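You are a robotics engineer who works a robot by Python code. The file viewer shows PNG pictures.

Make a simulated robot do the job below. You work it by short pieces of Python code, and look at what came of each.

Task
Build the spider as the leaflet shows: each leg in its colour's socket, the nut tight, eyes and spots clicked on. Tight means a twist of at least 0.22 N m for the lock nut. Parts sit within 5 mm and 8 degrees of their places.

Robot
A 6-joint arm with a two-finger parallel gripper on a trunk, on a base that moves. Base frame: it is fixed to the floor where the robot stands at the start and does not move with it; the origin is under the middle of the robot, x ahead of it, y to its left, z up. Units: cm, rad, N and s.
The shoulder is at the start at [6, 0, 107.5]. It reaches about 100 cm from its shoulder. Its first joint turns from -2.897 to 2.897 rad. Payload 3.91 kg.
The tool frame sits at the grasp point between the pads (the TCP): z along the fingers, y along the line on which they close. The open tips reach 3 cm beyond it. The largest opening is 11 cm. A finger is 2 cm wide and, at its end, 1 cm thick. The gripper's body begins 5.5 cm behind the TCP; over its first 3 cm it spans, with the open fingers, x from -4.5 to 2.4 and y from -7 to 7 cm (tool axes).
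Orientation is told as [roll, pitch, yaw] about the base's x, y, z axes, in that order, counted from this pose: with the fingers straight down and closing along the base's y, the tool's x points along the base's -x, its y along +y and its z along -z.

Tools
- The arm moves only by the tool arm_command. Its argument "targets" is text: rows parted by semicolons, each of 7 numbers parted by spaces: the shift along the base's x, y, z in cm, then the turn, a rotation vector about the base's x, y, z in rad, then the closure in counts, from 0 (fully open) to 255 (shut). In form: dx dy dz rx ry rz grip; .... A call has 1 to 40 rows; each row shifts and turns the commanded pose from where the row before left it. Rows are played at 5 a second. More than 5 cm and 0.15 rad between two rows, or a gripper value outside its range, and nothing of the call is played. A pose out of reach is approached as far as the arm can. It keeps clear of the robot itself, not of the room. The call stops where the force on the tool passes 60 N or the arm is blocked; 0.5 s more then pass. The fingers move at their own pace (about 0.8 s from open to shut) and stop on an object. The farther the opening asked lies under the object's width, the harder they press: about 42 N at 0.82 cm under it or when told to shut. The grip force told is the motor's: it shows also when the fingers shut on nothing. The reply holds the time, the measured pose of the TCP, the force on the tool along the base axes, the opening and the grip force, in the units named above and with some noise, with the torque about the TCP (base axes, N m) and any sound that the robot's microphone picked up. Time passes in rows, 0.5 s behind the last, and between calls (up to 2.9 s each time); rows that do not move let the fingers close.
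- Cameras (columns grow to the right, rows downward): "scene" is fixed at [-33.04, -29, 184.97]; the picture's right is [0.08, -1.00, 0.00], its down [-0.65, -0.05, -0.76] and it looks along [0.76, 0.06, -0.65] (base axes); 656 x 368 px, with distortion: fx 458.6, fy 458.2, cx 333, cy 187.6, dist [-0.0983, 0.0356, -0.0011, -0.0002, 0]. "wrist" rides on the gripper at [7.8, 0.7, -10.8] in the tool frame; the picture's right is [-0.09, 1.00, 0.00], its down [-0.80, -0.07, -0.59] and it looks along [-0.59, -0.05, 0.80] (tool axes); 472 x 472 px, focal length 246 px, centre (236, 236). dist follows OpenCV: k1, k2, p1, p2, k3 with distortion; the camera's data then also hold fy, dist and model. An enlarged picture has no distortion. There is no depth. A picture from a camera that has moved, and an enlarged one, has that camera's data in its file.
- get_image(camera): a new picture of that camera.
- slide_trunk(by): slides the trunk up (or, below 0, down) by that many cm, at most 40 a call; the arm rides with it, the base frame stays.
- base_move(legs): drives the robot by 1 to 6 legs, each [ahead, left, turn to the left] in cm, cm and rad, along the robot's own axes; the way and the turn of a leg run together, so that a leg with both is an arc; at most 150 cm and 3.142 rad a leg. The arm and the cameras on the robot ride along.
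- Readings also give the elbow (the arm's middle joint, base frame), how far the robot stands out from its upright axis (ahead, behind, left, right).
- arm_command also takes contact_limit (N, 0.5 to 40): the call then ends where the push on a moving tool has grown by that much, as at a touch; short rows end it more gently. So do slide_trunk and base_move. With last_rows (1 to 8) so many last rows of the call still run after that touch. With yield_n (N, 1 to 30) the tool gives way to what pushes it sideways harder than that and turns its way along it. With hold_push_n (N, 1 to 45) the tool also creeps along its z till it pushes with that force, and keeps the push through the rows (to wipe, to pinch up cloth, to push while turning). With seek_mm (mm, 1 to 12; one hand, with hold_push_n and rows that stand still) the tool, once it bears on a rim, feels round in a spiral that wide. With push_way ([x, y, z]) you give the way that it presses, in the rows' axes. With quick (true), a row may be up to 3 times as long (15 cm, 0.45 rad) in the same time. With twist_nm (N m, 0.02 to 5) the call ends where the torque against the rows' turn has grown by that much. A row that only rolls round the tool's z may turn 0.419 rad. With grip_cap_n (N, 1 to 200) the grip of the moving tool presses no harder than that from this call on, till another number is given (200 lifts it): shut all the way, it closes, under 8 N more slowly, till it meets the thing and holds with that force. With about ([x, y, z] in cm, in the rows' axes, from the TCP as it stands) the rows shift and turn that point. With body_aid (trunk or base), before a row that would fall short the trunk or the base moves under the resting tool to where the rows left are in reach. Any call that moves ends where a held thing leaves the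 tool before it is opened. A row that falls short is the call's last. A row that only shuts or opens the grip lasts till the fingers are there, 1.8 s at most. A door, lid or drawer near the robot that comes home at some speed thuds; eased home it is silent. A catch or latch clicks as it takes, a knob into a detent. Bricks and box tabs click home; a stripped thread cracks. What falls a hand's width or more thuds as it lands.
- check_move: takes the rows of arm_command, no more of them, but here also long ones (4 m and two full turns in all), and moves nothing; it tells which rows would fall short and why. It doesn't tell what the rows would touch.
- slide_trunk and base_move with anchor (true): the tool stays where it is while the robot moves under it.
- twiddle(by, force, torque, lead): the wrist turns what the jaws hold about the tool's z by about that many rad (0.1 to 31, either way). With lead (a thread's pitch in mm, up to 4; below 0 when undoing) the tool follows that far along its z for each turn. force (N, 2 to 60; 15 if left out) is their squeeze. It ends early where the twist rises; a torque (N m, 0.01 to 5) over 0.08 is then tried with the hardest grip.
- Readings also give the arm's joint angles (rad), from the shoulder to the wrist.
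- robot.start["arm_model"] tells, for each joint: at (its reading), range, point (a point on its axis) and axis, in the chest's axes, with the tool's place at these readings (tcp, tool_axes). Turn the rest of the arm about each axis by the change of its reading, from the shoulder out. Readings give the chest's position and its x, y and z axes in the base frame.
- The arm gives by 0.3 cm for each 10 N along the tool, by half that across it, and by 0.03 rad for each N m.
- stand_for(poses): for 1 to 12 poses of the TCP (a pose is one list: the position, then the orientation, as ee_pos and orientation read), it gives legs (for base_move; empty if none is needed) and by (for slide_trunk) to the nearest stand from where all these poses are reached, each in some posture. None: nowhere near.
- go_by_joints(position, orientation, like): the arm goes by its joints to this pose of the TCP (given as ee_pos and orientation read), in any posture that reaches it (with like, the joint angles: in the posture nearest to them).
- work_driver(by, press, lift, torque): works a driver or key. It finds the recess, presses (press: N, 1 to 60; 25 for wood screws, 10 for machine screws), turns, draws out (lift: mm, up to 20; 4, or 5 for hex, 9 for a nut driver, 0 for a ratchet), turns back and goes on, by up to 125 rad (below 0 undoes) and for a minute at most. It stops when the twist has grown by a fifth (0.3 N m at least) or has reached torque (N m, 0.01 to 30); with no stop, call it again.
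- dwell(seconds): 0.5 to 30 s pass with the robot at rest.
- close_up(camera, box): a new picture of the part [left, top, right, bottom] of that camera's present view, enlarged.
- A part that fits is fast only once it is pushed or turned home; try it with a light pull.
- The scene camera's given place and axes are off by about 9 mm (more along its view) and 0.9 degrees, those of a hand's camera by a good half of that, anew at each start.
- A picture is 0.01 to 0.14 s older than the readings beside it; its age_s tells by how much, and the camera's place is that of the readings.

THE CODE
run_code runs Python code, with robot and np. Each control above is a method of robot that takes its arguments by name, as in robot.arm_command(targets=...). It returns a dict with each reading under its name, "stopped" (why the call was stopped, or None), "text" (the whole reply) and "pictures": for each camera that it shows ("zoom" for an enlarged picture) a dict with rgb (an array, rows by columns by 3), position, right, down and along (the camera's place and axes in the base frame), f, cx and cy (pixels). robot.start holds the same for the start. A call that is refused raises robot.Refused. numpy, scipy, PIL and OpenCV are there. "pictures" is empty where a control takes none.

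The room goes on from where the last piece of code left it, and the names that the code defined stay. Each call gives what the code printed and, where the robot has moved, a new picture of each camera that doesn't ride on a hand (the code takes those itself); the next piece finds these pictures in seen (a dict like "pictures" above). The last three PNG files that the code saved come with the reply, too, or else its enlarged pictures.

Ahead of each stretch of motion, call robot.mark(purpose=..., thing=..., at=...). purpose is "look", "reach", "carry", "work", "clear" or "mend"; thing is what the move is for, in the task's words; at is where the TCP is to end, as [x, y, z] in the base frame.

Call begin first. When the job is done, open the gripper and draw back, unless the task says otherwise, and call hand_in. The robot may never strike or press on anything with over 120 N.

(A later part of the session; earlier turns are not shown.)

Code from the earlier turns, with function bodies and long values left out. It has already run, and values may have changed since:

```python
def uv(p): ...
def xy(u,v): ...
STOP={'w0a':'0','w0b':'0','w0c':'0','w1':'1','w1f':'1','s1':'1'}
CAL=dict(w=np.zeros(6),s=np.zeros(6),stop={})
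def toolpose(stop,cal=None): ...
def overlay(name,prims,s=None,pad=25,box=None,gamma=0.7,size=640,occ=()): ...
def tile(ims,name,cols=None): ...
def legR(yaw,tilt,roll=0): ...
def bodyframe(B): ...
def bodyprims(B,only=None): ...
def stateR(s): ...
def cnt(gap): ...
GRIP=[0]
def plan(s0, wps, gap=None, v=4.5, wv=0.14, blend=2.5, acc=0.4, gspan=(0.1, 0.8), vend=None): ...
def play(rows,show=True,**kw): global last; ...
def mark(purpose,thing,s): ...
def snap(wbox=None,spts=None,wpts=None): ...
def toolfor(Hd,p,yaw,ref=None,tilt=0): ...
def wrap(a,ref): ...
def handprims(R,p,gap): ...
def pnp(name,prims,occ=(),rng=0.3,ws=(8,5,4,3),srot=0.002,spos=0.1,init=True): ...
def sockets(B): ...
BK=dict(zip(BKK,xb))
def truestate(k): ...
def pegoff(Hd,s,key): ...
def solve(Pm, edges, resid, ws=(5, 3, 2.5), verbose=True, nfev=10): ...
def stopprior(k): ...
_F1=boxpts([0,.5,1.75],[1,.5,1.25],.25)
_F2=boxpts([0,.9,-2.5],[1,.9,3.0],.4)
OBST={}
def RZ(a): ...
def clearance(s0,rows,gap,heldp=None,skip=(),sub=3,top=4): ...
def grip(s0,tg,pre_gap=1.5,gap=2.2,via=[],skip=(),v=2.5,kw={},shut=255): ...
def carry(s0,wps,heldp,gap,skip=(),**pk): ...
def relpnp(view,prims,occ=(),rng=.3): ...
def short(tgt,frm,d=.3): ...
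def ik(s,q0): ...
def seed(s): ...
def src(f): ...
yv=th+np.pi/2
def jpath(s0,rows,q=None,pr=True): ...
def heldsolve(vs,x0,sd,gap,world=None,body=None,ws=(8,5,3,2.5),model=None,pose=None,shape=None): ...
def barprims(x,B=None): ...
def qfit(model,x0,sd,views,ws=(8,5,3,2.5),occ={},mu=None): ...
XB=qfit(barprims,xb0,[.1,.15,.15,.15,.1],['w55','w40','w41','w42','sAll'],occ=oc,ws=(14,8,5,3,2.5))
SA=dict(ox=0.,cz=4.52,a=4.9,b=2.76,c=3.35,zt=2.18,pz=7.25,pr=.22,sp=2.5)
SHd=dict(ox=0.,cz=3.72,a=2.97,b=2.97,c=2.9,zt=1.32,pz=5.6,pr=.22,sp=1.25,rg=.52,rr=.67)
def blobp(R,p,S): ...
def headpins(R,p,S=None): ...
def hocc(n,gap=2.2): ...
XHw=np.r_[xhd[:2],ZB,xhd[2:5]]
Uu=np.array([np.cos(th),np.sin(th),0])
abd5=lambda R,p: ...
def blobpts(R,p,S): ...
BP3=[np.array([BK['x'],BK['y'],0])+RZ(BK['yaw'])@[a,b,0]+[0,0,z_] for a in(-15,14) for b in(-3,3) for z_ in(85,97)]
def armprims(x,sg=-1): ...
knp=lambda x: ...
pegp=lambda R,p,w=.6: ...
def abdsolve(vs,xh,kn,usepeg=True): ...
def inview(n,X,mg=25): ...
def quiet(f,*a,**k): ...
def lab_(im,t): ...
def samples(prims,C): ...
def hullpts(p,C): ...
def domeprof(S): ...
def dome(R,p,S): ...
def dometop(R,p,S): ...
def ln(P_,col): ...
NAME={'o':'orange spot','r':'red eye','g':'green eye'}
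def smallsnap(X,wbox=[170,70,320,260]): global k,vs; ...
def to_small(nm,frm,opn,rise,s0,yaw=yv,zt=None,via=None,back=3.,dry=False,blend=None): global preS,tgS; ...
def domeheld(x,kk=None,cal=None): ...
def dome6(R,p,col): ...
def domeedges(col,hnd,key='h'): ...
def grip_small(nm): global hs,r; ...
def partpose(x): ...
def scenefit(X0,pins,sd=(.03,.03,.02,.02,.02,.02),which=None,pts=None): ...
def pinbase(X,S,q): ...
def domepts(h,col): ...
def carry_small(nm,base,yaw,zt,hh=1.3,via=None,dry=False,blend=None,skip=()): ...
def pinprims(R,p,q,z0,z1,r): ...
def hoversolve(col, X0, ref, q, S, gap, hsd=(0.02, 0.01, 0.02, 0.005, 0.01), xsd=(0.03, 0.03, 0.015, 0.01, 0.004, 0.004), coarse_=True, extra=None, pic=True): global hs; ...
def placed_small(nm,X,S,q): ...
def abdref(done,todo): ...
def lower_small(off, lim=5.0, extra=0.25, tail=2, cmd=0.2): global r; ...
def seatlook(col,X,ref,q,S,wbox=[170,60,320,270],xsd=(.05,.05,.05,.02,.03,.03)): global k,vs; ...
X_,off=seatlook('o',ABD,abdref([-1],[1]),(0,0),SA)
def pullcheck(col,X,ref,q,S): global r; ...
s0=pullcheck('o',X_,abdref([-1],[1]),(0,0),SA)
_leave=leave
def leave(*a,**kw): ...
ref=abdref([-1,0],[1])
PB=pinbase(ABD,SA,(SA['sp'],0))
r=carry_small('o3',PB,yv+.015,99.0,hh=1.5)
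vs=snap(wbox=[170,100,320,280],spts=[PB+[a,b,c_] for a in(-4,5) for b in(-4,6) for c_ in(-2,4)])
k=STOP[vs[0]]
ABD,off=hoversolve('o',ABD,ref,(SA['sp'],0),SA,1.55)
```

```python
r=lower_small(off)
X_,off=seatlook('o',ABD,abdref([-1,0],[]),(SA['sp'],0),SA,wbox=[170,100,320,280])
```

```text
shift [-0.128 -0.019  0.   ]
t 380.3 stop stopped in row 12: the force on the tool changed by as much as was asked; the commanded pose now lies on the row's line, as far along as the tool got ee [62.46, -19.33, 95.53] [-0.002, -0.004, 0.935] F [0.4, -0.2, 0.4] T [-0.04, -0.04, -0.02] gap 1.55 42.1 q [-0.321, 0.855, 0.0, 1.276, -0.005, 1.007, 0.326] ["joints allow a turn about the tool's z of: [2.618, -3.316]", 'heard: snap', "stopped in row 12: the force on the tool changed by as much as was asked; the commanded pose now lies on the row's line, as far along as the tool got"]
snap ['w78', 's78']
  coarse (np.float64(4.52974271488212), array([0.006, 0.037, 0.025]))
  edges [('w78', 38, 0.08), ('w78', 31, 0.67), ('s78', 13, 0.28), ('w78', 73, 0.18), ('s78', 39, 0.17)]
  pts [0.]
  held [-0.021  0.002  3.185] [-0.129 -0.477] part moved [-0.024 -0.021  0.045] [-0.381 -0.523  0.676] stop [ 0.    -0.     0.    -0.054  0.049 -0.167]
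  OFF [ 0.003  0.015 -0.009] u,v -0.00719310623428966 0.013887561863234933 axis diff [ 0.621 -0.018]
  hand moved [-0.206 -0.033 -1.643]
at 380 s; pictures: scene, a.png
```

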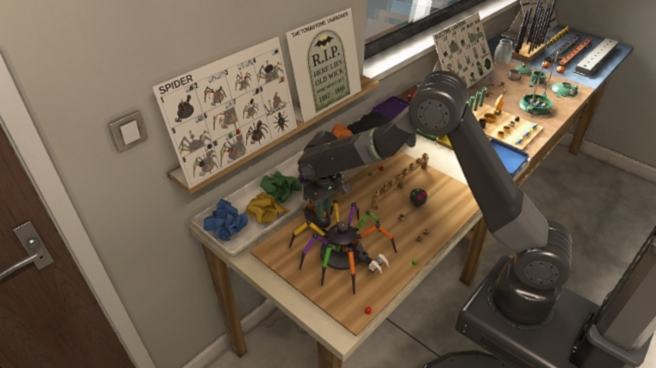

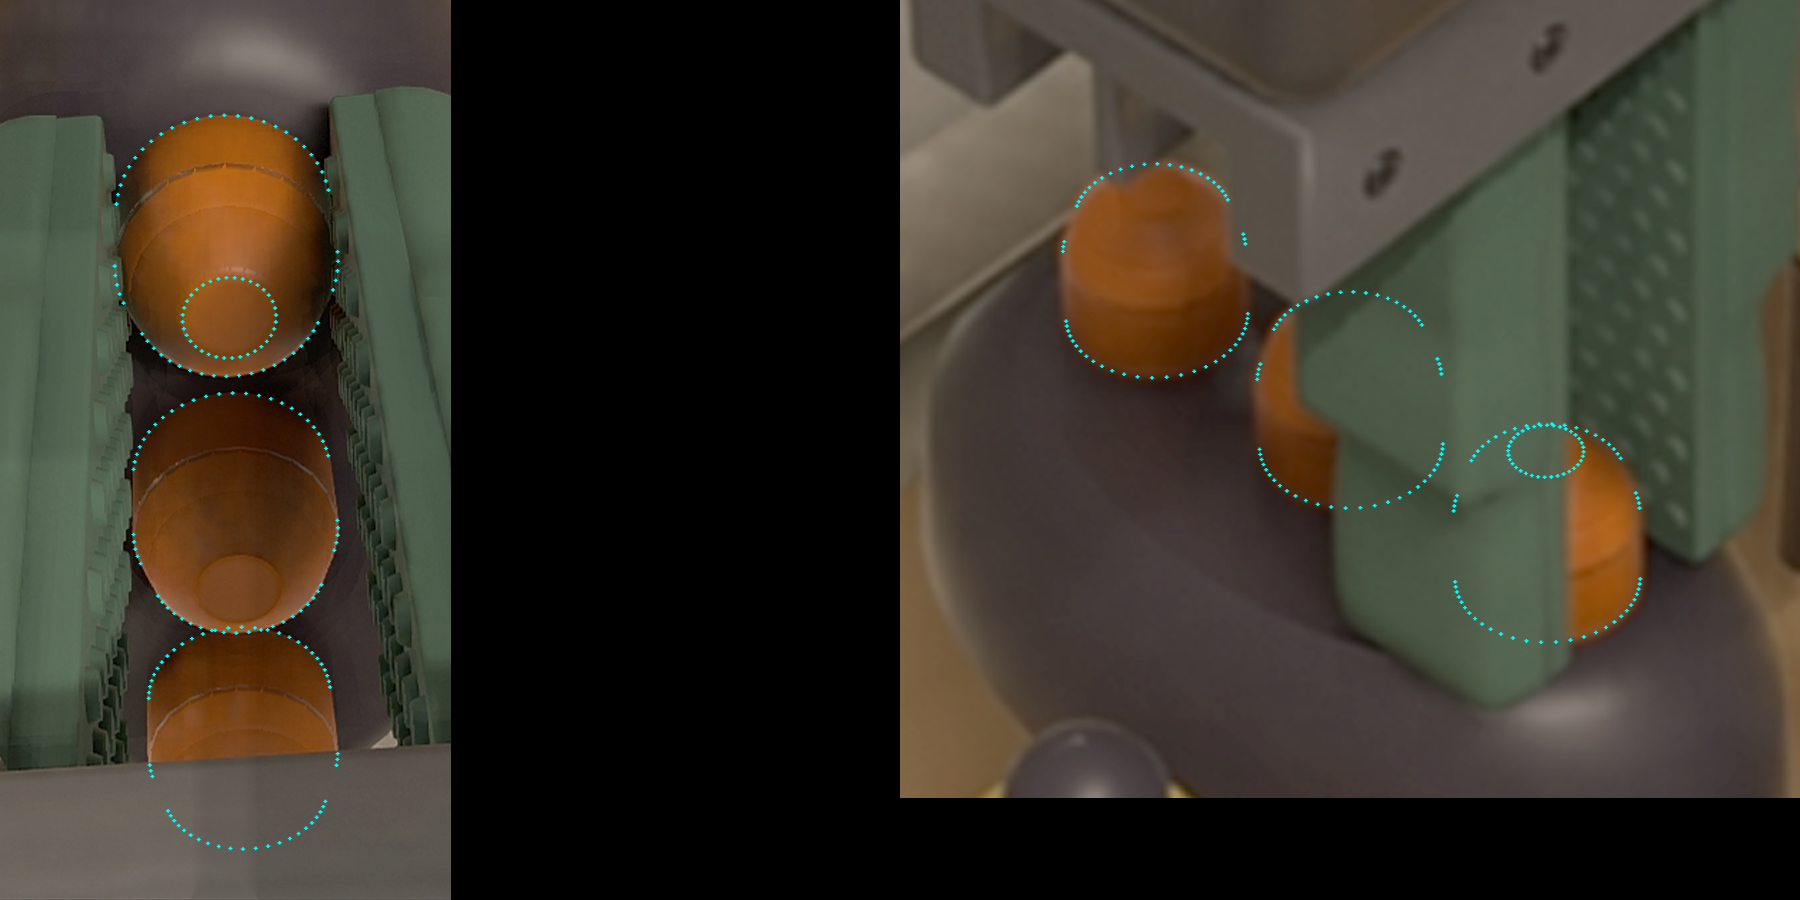

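```python
s0=pullcheck('o',X_,abdref([-1,0],[]),(SA['sp'],0),SA)
placed_small('o3',ABD,SA,(SA['sp'],0)); S0_=s0.copy()
def headgrasp(X,tilt,xo=0,back=0,depth=.9):
    c=np.array(X[:3])+[0,0,SHd['cz']]; s=np.array([0,0,0,wrap(X[3]+np.pi,yv),tilt,0.]); R=stateR(s); s[:3]=c-R@[xo,0,3-depth+back]; return s
cH=sockets(BK)['H'][0]; HP=np.r_[cH-[0,0,1.63],BK['yaw'],0,0]
for tl_ in(0,10,15,20,25,30):
    for xo in(0,-.4):
        s=headgrasp(HP,np.radians(tl_),xo); o=[]
        for gp in(5.8,6.5): o.append(quiet(clearance,s,[[0,0,.5,0,0,0,0]]*5,gp,top=3))
        print(tl_,xo,o)
print(_F1.min(0),_F1.max(0),_F2.min(0),_F2.max(0))
```

```text
t 381.8 stop None ee [62.54, -19.34, 95.78] [0.0, -0.002, 0.937] F [-0.7, -0.3, -0.8] T [0.01, 0.08, 0.02] gap 1.55 41.9 q [-0.318, 0.852, 0.0, 1.272, 0.0, 1.012, 0.319] ["joints allow a turn about the tool's z of: [2.618, -3.316]"]
  part rose 0.271 hand rose 0.254 gap under cap -0.028
t 382.5 stop None ee [62.62, -19.32, 95.59] [-0.002, -0.002, 0.935] F [0.1, 0.6, -0.6] T [-0.02, 0.0, 0.01] gap 1.55 42.3 q [-0.319, 0.855, 0.0, 1.274, -0.002, 1.009, 0.323] ["joints allow a turn about the tool's z of: [2.618, -3.316]"]
0 0 [[('Om', (0.02, 2)), ('Op', (0.04, 0)), ('body', (2.41, 0))], [('Om', (-0.27, 0)), ('Op', (-0.24, 0)), ('body', (2.7, 0))]]
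0 -0.4 [[('Om', (0.25, 2)), ('Op', (0.28, 2)), ('body', (2.41, 0))], [('Om', (-0.04, 3)), ('Op', (-0.01, 1)), ('body', (2.7, 0))]]
10 0 [[('Om', (0.19, 2)), ('Op', (0.22, 2)), ('body', (2.32, 0))], [('Om', (-0.1, 2)), ('Op', (-0.07, 2)), ('body', (2.62, 0))]]
10 -0.4 [[('Om', (0.42, 3)), ('Op', (0.45, 3)), ('body', (2.3, 0))], [('Om', (0.13, 3)), ('Op', (0.16, 3)), ('body', (2.61, 0))]]
15 0 [[('Om', (0.28, 2)), ('Op', (0.31, 2)), ('body', (2.28, 0))], [('Om', (-0.01, 2)), ('Op', (0.02, 2)), ('body', (2.59, 0))]]
15 -0.4 [[('Om', (0.5, 3)), ('Op', (0.53, 3)), ('body', (2.24, 0))], [('Om', (0.21, 4)), ('Op', (0.25, 3)), ('body', (2.56, 0))]]
20 0 [[('Om', (0.37, 2)), ('Op', (0.4, 2)), ('body', (2.25, 0))], [('Om', (0.09, 3)), ('Op', (0.12, 2)), ('body', (2.57, 0))]]
20 -0.4 [[('Om', (0.58, 4)), ('Op', (0.62, 3)), ('body', (2.19, 0))], [('Om', (0.24, 4)), ('Op', (0.29, 4)), ('body', (2.51, 0))]]
25 0 [[('Om', (0.47, 2)), ('Op', (0.5, 2)), ('body', (2.23, 0))], [('Om', (0.18, 3)), ('Op', (0.21, 3)), ('body', (2.55, 0))]]
25 -0.4 [[('Om', (0.62, 4)), ('Op', (0.67, 4)), ('body', (2.16, 0))], [('Om', (0.29, 4)), ('Op', (0.34, 4)), ('body', (2.48, 0))]]
30 0 [[('Om', (0.48, 4)), ('Op', (0.51, 4)), ('body', (2.21, 0))], [('Om', (0.2, 4)), ('Op', (0.22, 4)), ('body', (2.53, 0))]]
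30 -0.4 [[('Om', (0.67, 4)), ('Op', (0.72, 4)), ('body', (2.13, 0))], [('Om', (0.36, 4)), ('Op', (0.4, 4)), ('body', (2.46, 0))]]
[-1.   0.   0.5] [1. 1. 3.] [-1.   0.  -5.5] [1.  1.8 0.5]
at 383 s; pictures: scene, a.png
```

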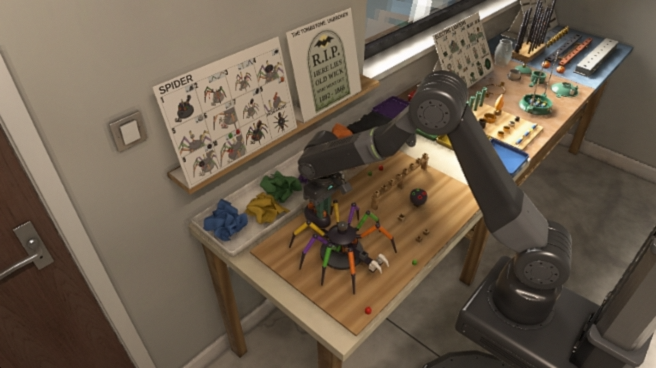

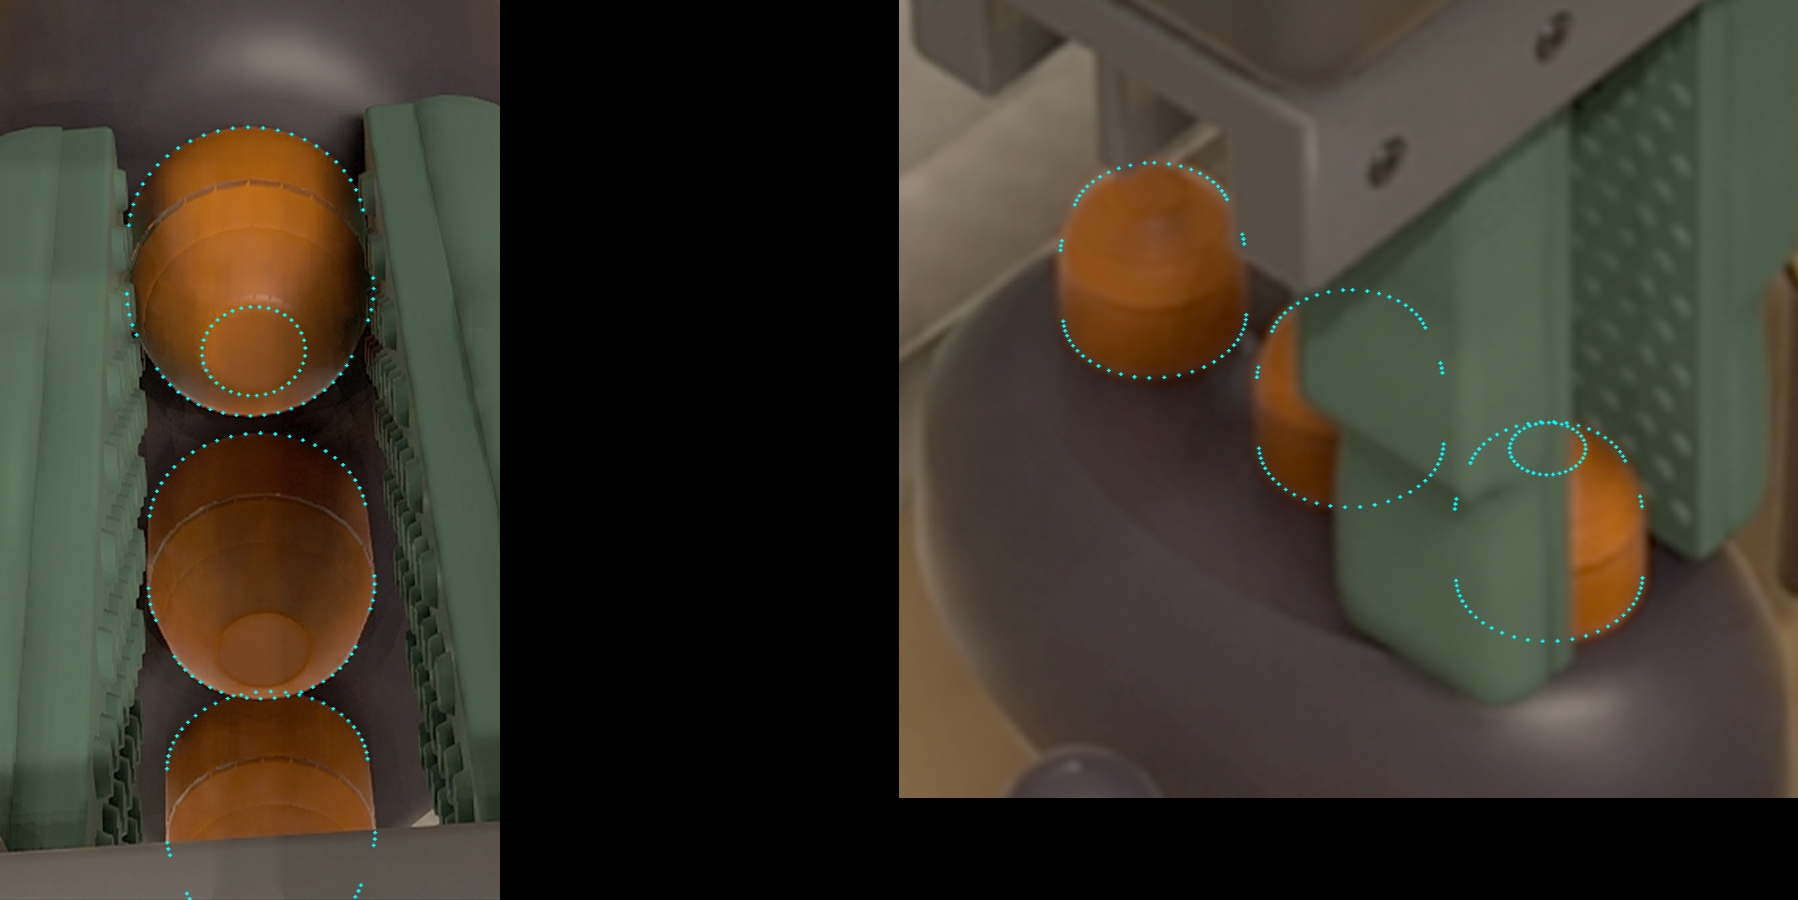

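```python
_F2[:,1]*=1.62/1.8
tlH=np.radians(10); tgH=headgrasp(XHw,tlH,-.35); preH=headgrasp(XHw,tlH,-.35,3.4)
sH=headgrasp(HP,tlH,-.35); print(ik(sH,seed(sH)),ik(tgH,seed(tgH)))
s0=S0_.copy(); w2=s0+(preH-s0)*.55; w2[2]=99.3; w3=headgrasp(XHw,tlH,-.35,7)+[*(-2*Uu[:2]),0,0,0,0]
g=GRIP[0]; GRIP[0]=cnt(2.5); rows=plan(s0,[s0+[0,0,2.8,0,0,0],w2,w3,preH],7.,blend=[1.2,6,2.5],vend=.3); GRIP[0]=g
sA=s0.copy(); sA[:3]+=np.sum([r_[:3] for r_ in rows[:2]],0); print(sA); o=clearance(sA,rows[2:],7.); assert o[0][1][0]>.5
r=leave('orange spot','head',tgH,[w2,w3,preH],7.,opn=2.5,rise=2.8,s0=s0,blend=[1.2,6,2.5],vend=.3)
vs=snap(wbox=[150,60,340,260],spts=[XHw[:3]+[a,b,c_] for a in(-4,4) for b in(-4,4) for c_ in(0,7)]); k=STOP[vs[0]]; CAL['stop'][k]=stopprior(k)[1]
hnd=handprims(*toolpose(k),7.); hp_=headpins(*partpose(XHw))
relpnp(vs[0],hp_,occ=hnd); pnp(vs[0],hp_,occ=hnd,init=False,ws=(5,4,3),spos=.07); print(truestate(k)-preH, (truestate(k)-preH)[:3]@Uu)
tile([overlay(vs[0],hp_+blobp(*partpose(XHw),SHd),size=900,pad=50),overlay(vs[1],hp_,size=800,pad=60)],'a.png')
```

```text
(array([-0.475,  0.674,  0.   ,  1.932, -0.213,  0.389,  0.669]), np.float64(1.4210854715202004e-14)) (array([ 0.344,  0.846,  0.   ,  1.69 ,  0.126,  0.443, -0.431]), np.float64(1.1569960620343304e-10))
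[ 63.838 -21.532  98.417   0.938   0.003   0.   ]
  clearance [('head', (1.35, 9)), ('on_o3', (1.67, 0)), ('Pp', (1.84, 2)), ('Yp', (2.02, 0))] of 10
  clearance [('abd', (0.22, 0)), ('head', (0.3, 11)), ('on_o3', (0.39, 0)), ('on_o2', (1.12, 0))] of 12
t 386.8 stop None ee [81.08, -49.72, 90.0] [0.0, -0.17, 0.92] F [0.2, -0.2, -0.8] T [0.01, -0.01, -0.02] gap 6.99 0.1 q [0.344, 0.763, 0.0, 1.709, 0.106, 0.51, -0.415] ["joints allow a turn about the tool's z of: [3.316, -2.618]"]
rows 12 err [-0.072  0.271  0.079] [ 0.468 -0.058 -0.055]
snap ['w80', 's80']
  coarse (np.float64(5.439235735062949), array([-0.061,  0.2  ,  0.091]))
  pnp w80 n 364 med 0.21 rot [-2.932  0.422 -0.607] pos [ 0.098 -0.272 -0.062]
[ 0.026 -0.001  0.017  0.008 -0.004 -0.002] 0.021160441084013718
at 387 s; pictures: scene, a.png
```

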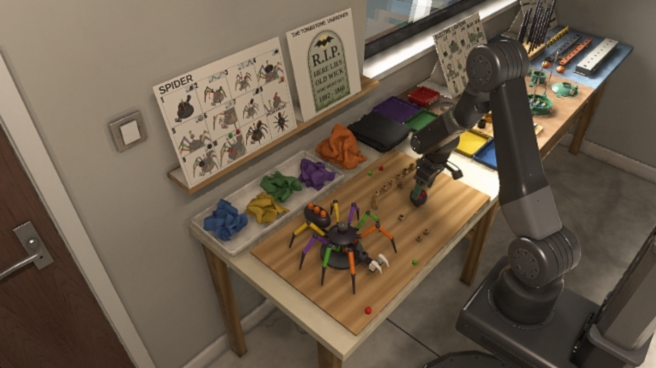

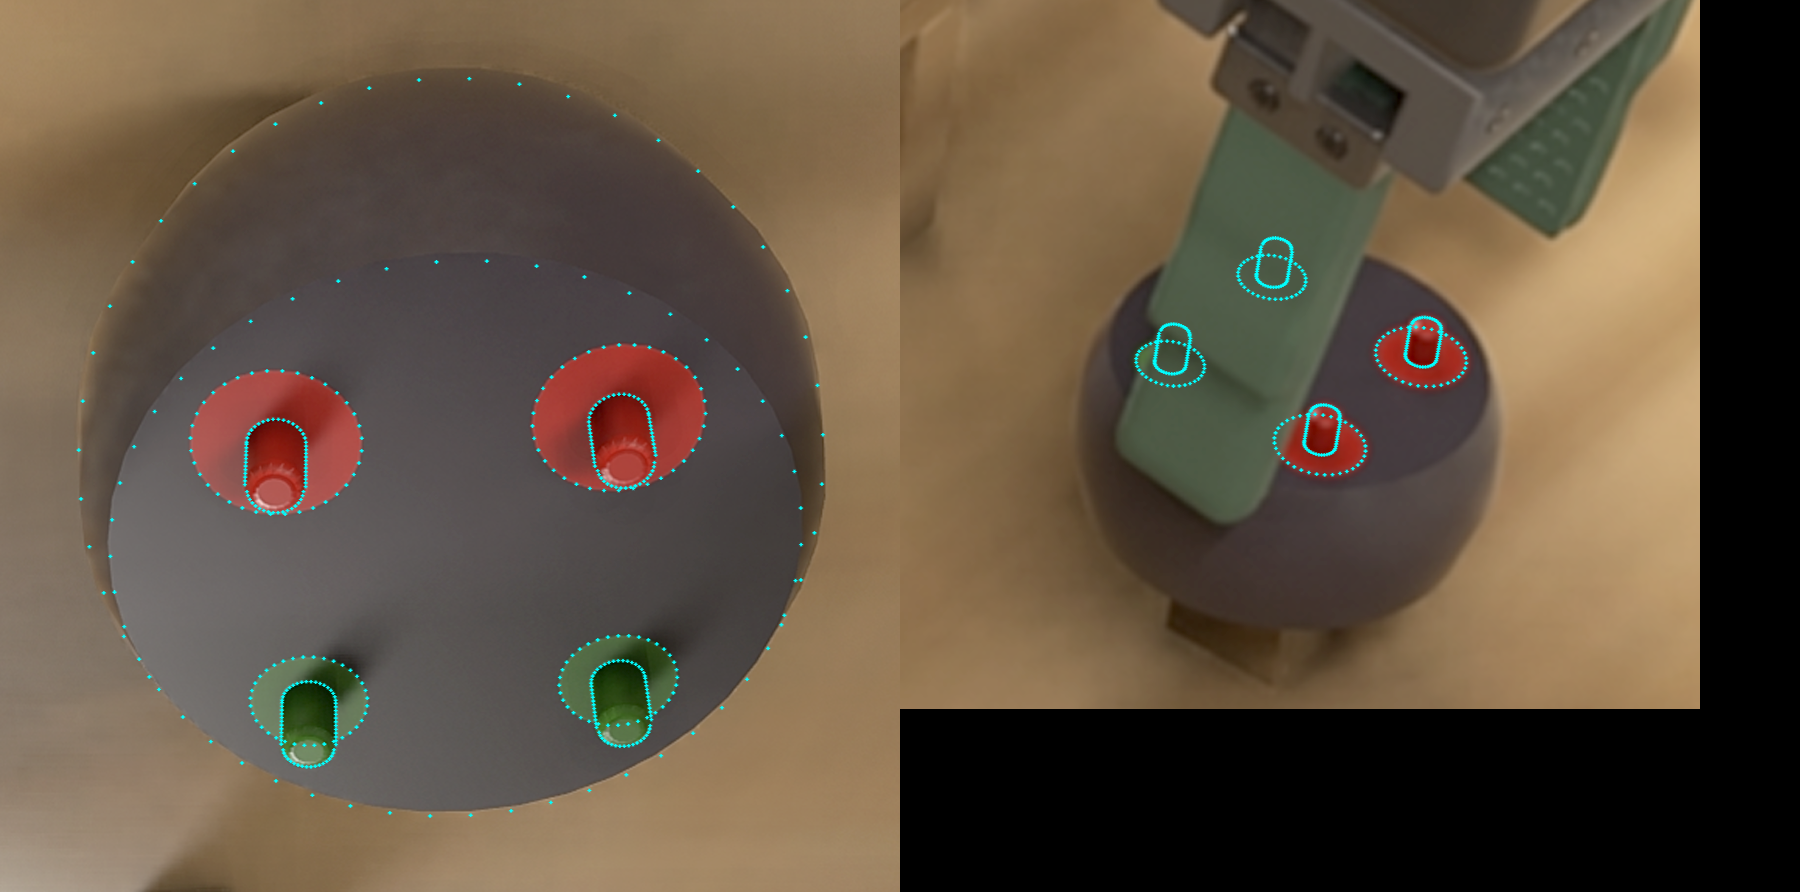

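```python
XHp=XHw.copy()
def hb_(x):
    R,p=partpose(XHp); return blobp(R,p+R@[x[0],x[1],0],dict(SHd,a=x[2],b=x[2],c=x[3],cz=SHd['cz']+SHd['zt']-x[4],zt=x[4]))
Pd,sg=solve({'x':(np.array([0.05,0,2.98,2.9,1.33]),)*2+(np.array([.1,.1,.1,.1,.1]),)},[(n,lambda P,cal:hb_(P['x'])[1:],hocc(n,7. if n=='w80' else 2.2),1.) for n in('w80','w29','w6','w9')]+[(n,lambda P,cal:hb_(P['x'])[:1],hocc(n,7. if n=='w80' else 2.2),.3) for n in('w80','w29')],lambda P,cal:[0.],ws=(12,8,5,3)); print(Pd['x'],sg['x'])
tile([overlay(n,hb_(Pd['x']),size=630) for n in('w80','w29','w9')],'a.png')
```

```text
edges [('w80', 42, 0.57), ('w29', 44, 0.54), ('w6', 44, 0.52), ('w9', 48, 2.96), ('w80', 32, 1.05), ('w29', 33, 0.89)]
  pts [0.]
[ 0.047 -0.     2.987  2.927  1.353] [0.002 0.002 0.015 0.06  0.015]
at 387 s; pictures: a.png
```

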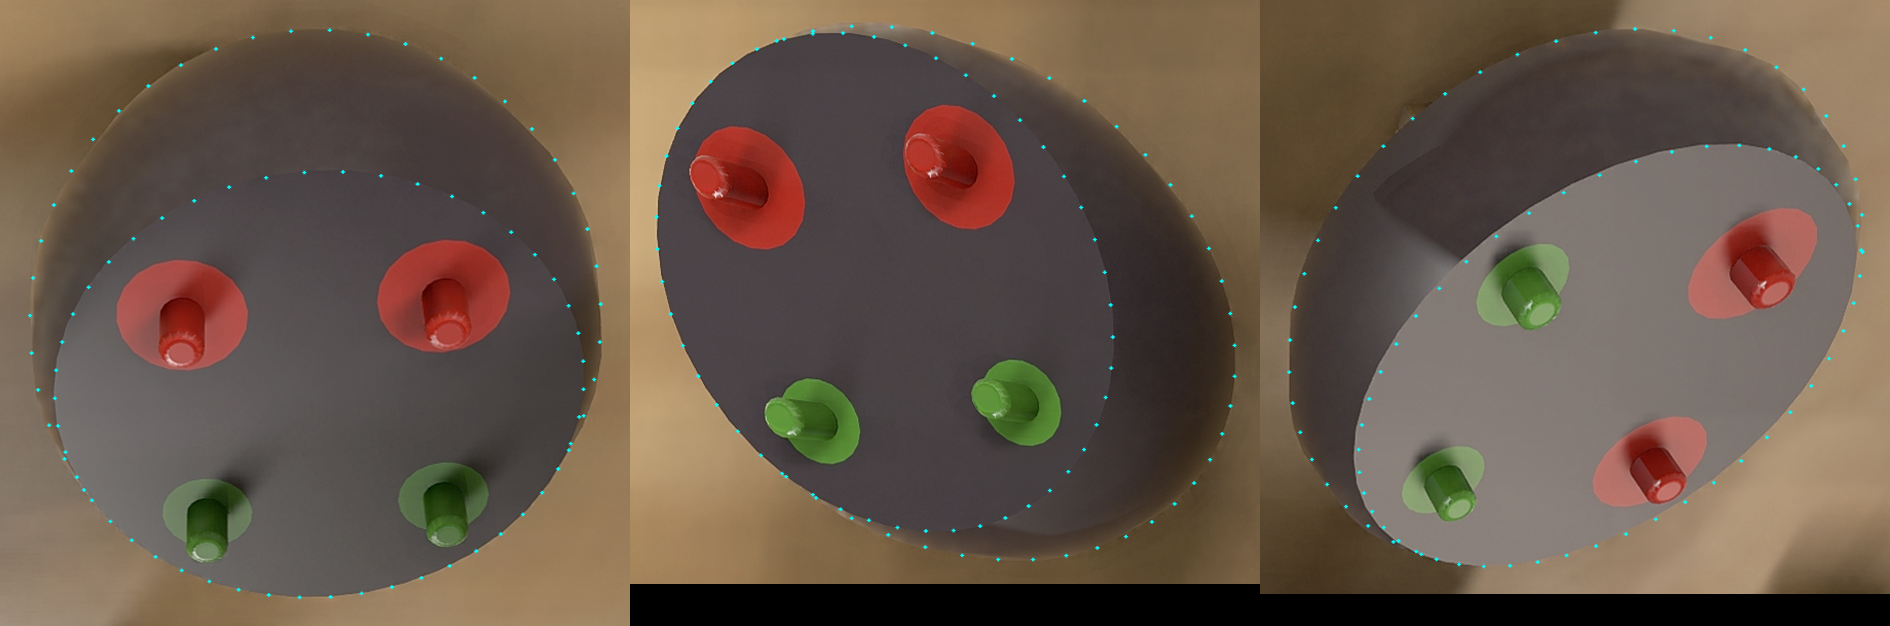

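```python
XHw[:3]+=legR(*XHw[3:])@[.048,0,0]; SHd['ox']=-.048; SHb=dict(SHd,ox=0.,a=2.99,b=2.99)
tgH=headgrasp(XHw,tlH,-.35); s0=truestate(k); OBST['head']=blobp(*partpose(XHw),SHb)[:1]
r=grip(s0,tgH,pre_gap=6.5,gap=7.)
vs=snap(wbox=[150,80,340,270],spts=[XHw[:3]+[a,b,c_] for a in(-4,4) for b in(-4,4) for c_ in(0,7)]); k=STOP[vs[0]]; CAL['stop'][k]=stopprior(k)[1]
RHH=stateR([0,0,0,0,tlH,0]).T@RZ(np.pi)
def headheld(x,kk=None,cal=None):
    R,p=toolpose(kk or k,cal); return R@RHH@legR(*x[3:6]),p+R@x[:3]
def headHd(x): return (RHH@legR(*x[3:6]),np.array(x[:3]))
head5=lambda R,p:headpins(R,p)+blobp(R,p,SHb)[1:]
R,p=toolpose(k); h0=np.r_[R.T@(XHw[:3]-p),0,0,0]; print(h0); h0[1]=0
relpnp(vs[0],headpins(*partpose(XHw)),occ=handprims(R,p,5.8)); R,p=toolpose(k); h0=np.r_[R.T@(XHw[:3]-p),0,0,0]; print(h0)
xh=heldsolve(vs,h0,[.15,.06,.15,.02,.02,.02],r['finger_gap'],world=XHw,ws=(8,5,3,2.5),model=head5,pose=headheld)
tile([overlay(vs[0],head5(*headheld(xh)),size=900,pad=90),overlay(vs[1],head5(*headheld(xh)),size=800,pad=60)],'a.png')
```

```text
clearance [('head', (0.5, 2)), ('board', (2.61, 3)), ('rack', (7.81, 3)), ('stands', (8.63, 3))] of 4
t 389.3 stop None ee [81.37, -49.4, 86.52] [-0.002, -0.176, 0.91] F [-0.1, 0.1, -0.3] T [-0.07, -0.03, 0.01] gap 5.77 41.4 q [0.344, 0.843, 0.0, 1.696, 0.126, 0.436, -0.428] ['mean force: [-0.11, -0.53, 0.42]', "joints allow a turn about the tool's z of: [3.316, -2.618]"]
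snap ['w81', 's81']
[0.35  0.019 5.734 0.    0.    0.   ]
  coarse (np.float64(3.8618898787801323), array([0.114, 0.033, 0.096]))
[ 0.239 -0.05   5.657  0.     0.     0.   ]
  edges [('w81', 411, 0.29), ('s81', 76, 0.13)]
  pts [-0.1  0.7  0.2  2.1  3.1 -1.1]
  held [0.248 0.144 5.732] [-0.437  0.34  -2.224] sd [0.009 0.006 0.008] stop [-0.001 -0.001  0.     0.03  -0.131 -0.016]
at 389 s; pictures: scene, a.png
```

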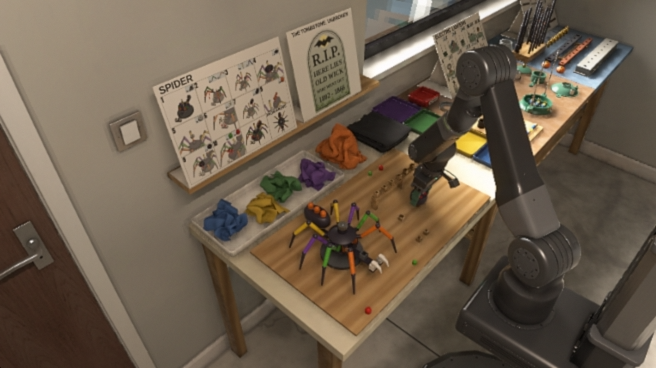

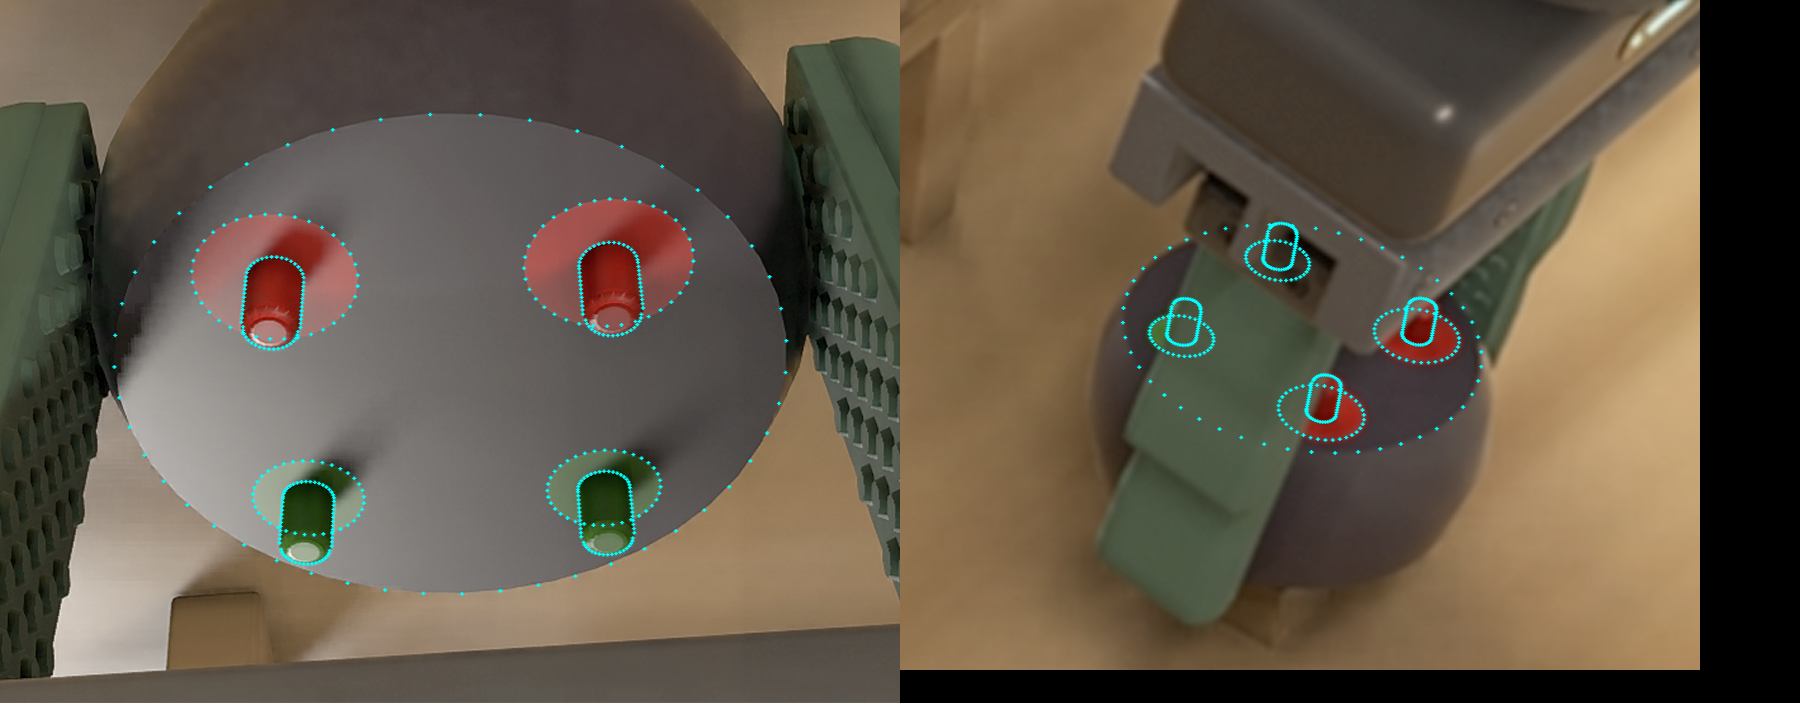

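```python
xh0=xh.copy(); Hd=headHd(xh); c,yw,_,_=sockets(BK)['H']; s0=truestate(k)
tgt=toolfor(Hd,c+[0,0,.8],yw,ref=yv); hov=short(tgt,s0,.12); print(tgt,np.degrees(tgt[3:]))
hp=blobpts(*Hd,dict(SHb,c=2.5)); OBST.pop('head')
def at_uv(u_,v_,zpeg,like):
    s=like.copy(); s[:3]=np.r_[xy(u_,v_)[:2],zpeg]-stateR(s)@Hd[1]; return s
uH,vH=uv(c)
wps=[s0+[0,0,4.5,0,0,0],at_uv(31,3.5,90.8,hov),at_uv(uH+1.2,5.5,90.8,hov),at_uv(uH+.1,vH-1.6,89.6,hov),hov]; pk=dict(blend=[2.2,7,3,1.0],vend=.18,acc=.3)
rows=plan(s0,wps,**pk); o=clearance(s0,rows,5.8,hp,skip=['board'],top=7); _=jpath(s0,rows)
assert o[0][1][0]>.3
mark('carry','head',tgt-[0,0,2.4,0,0,0]); r=carry(s0,wps,hp,5.8,skip=['board'],**pk)
vs=snap(wbox=[60,40,430,290],spts=BP3); k=STOP[vs[0]]; CAL['stop'][k]=stopprior(k)[1]
overlay(vs[0],head5(*headheld(xh))+barprims(XB)+[OBST[q][3] for q in('Op','Om')],size=1500,pad=60).save('a.png'); overlay(vs[1],head5(*headheld(xh))+bodyprims(BK,['H'])+barprims(XB),size=1000,pad=80).save('b.png')
```

```text
[ 52.928 -32.241  93.591   0.949   0.18   -0.039] [54.4   10.315 -2.263]
  clearance [('Om', (0.71, 13)), ('Op', (0.75, 13)), ('body', (0.8, 13)), ('cap', (1.44, 13)), ('Fp', (1.5, 11)), ('Fm', (1.72, 11)), ('nut', (3.67, 13))] of 14
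[ 0.35  0.82  0.    1.69  0.12  0.46 -0.42] 0.0 [ 79.1 -52.4 108.1]
[ 0.34  0.76  0.    1.7   0.1   0.51 -0.4 ] 0.0 [ 78.7 -52.3 110.7]
[ 0.28  0.68  0.    1.8   0.08  0.49 -0.33] 0.0 [ 75.1 -51.9 112.1]
[ 0.2   0.62  0.    1.9   0.04  0.44 -0.22] 0.0 [ 70.7 -51.3 113.1]
[ 0.1   0.55  0.    2.   -0.01  0.41 -0.08] 0.0 [ 66.3 -50.8 114.1]
[-0.02  0.49  0.    2.09 -0.08  0.39  0.09] 0.0 [ 61.9 -50.2 115. ]
[-0.15  0.43  0.    2.17 -0.16  0.38  0.3 ] 0.0 [ 57.5 -49.3 115.9]
[-0.31  0.4   0.    2.2  -0.23  0.4   0.51] 0.0 [ 53.5 -47.4 116.5]
[-0.45  0.41  0.    2.17 -0.27  0.43  0.68] 0.0 [ 50.2 -44.5 116.6]
[-0.54  0.45  0.    2.11 -0.28  0.46  0.78] 0.0 [ 47.8 -41.3 116.5]
[-0.54  0.51  0.    2.03 -0.27  0.48  0.76] 0.0 [ 48.2 -38.3 116. ]
[-0.51  0.56  0.    1.97 -0.26  0.49  0.73] 0.0 [ 49.2 -36.2 115.3]
[-0.5   0.6   0.    1.94 -0.26  0.48  0.72] 0.0 [ 49.9 -35.2 114.3]
[-0.49  0.62  0.    1.93 -0.26  0.47  0.71] 0.0 [ 50.2 -34.8 113.7]
  clearance [('Om', (0.71, 13)), ('Op', (0.75, 13)), ('body', (0.8, 13)), ('cap', (1.44, 13))] of 14
t 393.1 stop None ee [52.78, -32.25, 93.69] [-0.039, -0.185, 0.945] F [0.3, -0.4, 0.2] T [-0.02, -0.01, -0.01] gap 5.77 41.9 q [-0.497, 0.611, 0.0, 1.936, -0.269, 0.464, 0.724] ["joints allow a turn about the tool's z of: [2.269, -3.665]"]
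snap ['w82', 's82']
at 393 s; pictures: scene, a.png, b.png
```

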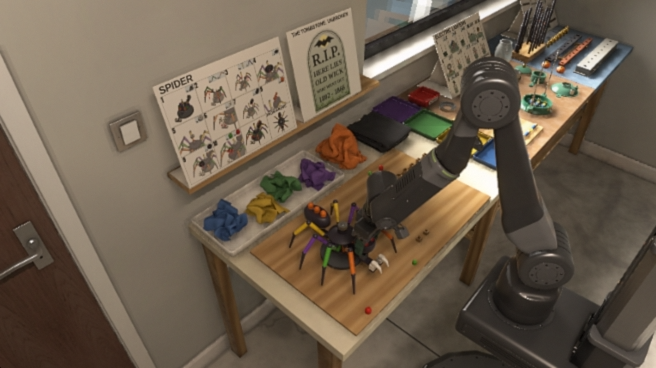

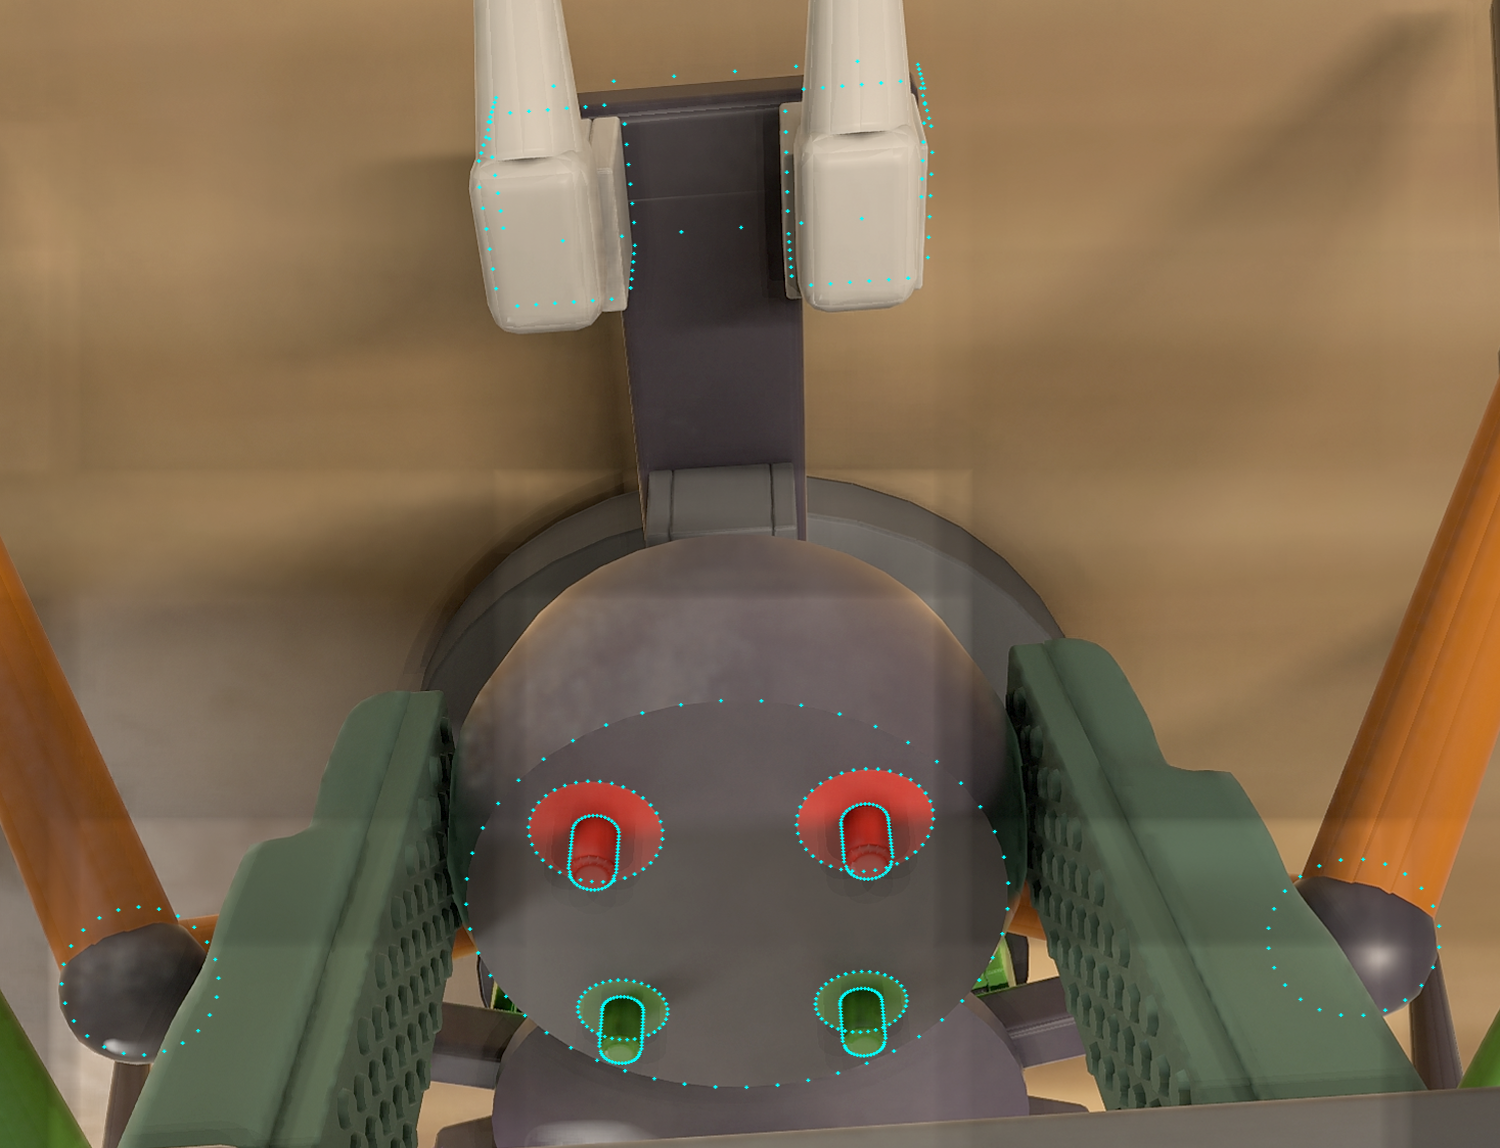

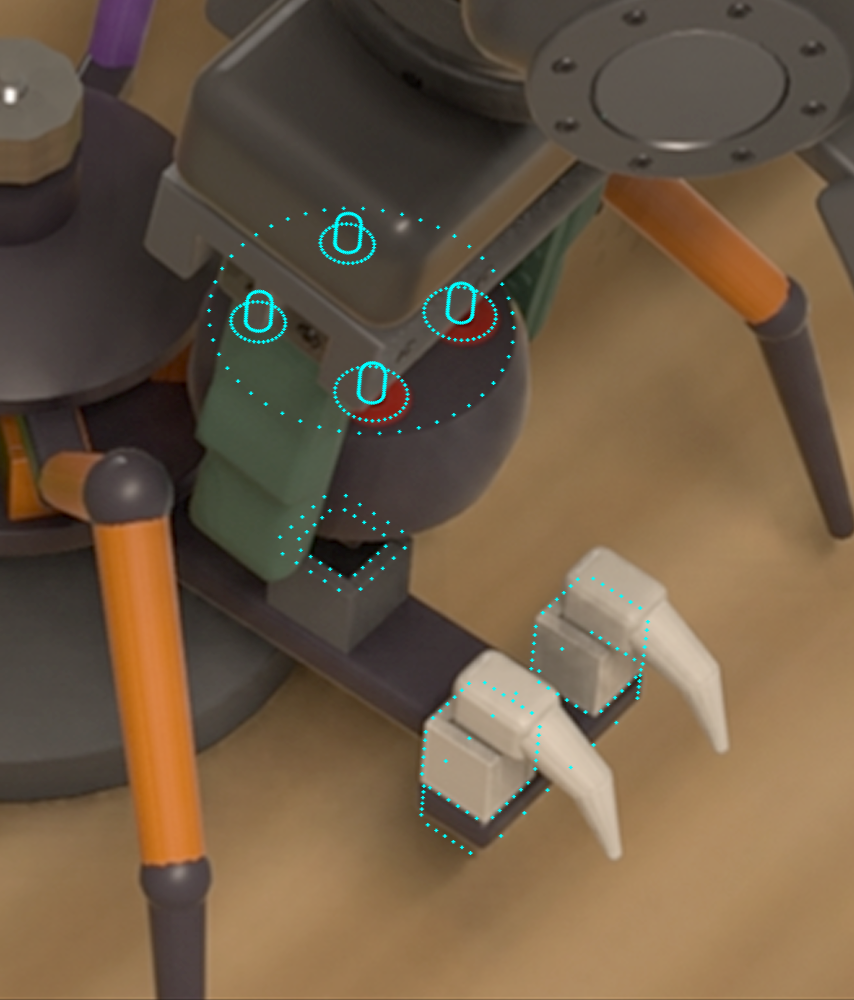

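```python
gap=5.77
def hsock():
    c,yw,_,ho=sockets(BK)['H']; R=RZ(yw); P_=lambda x,y,z:c+R@[x,y,z]; e=ho-.015
    return [('poly',[P_(e,-e,-1.6),P_(e,e,-1.6)],False),('poly',[P_(e,-e,0),P_(e,e,0)],False),('poly',[P_(e,-e,0),P_(e,-e,-1.6)],False),('poly',[P_(e,e,0),P_(e,e,-1.6)],False)]
def frontarm(x):
    R,c=bodyframe(BK); c=np.array([c[0],c[1],0]); return [('poly',[c+R@[a,s_*x[0],0]+[0,0,85.5] for a in(b0,b0+1.)],False) for s_ in(-1,1) for b0 in(9.2,10.3)]
def headsolve(xh,useH=True):
    hnd=hocc(vs[0],gap); bl=blobp(*headheld(xh),SHb)[:1]; fo=OBST['Fp']+OBST['Fm']
    ref=barprims(XB)[1:]+(hsock() if useH else []); relpnp(vs[0],ref,occ=hnd+bl+fo)
    Pm={'h':(xh,xh,np.array([.05,.05,.03,.01,.015,.015])),'stop:'+k:stopprior(k),'arm':(np.array([1.09]),np.array([1.09]),np.array([.1]))}
    fn=lambda P,cal:head5(*headheld(P['h'],k,cal))
    ed=[(vs[0],fn,hnd,1.),(vs[1],fn,hnd,1.),(vs[0],lambda P,cal:ref,hnd+bl+fo,1.),(vs[0],lambda P,cal:frontarm(P['arm']),hnd+bl+fo,1.)]
    Pd,sg=solve(Pm,ed,lambda P,cal:[0.],ws=(6,4,3,2.5)); x=Pd['h']; print(x[:3],np.degrees(x[3:]),sg['h'],Pd['stop:'+k]-stopprior(k)[1],sg['stop:'+k],Pd['arm']); pegoff(headHd(x),truestate(k),'H')
    tile([overlay(vs[0],head5(*headheld(x))+ref+frontarm(Pd['arm']),size=1100,pad=30),overlay(vs[1],head5(*headheld(x))+pegp(*headheld(x))+bodyprims(BK,['H']),size=880,pad=20,gamma=.45)],'a.png'); return x
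xb_=qfit(lambda x:barprims(XB,dict(BK,x=x[0],y=x[1],yaw=x[2]))[1:]+bodyprims(dict(BK,x=x[0],y=x[1],yaw=x[2]),['H']),[BK['x'],BK['y'],BK['yaw']],[.1,.1,.002],[vs[1]],ws=(4,3,2.5),occ={vs[1]:OBST['Fp']+OBST['Fm']+blobp(*headheld(xh),SHb)[:1]+handprims(*toolpose(k),gap)}); print('body',xb_-[BK['x'],BK['y'],BK['yaw']])
xh=headsolve(xh)
```

```text
edges [('s82', 49, 0.21)]
  pts [0.]
body [ 0.014  0.01  -0.   ]
  coarse (np.float64(4.752772987516775), array([0.128, 0.06 , 0.058]))
  edges [('w82', 408, 0.23), ('s82', 38, 0.17), ('w82', 47, 1.32), ('w82', 18, 0.17)]
  pts [0.]
[0.243 0.155 5.728] [-0.409  0.355 -2.346] [0.009 0.006 0.007 0.001 0.001 0.001] [-0.001  0.001 -0.001 -0.099 -0.055 -0.008] [0.001 0.001 0.001 0.014 0.009 0.023] [1.079]
  peg in socket frame [ 0.155 -0.112  0.911] angles zyx [-0.195  0.13  -0.152]
at 393 s; pictures: a.png
```

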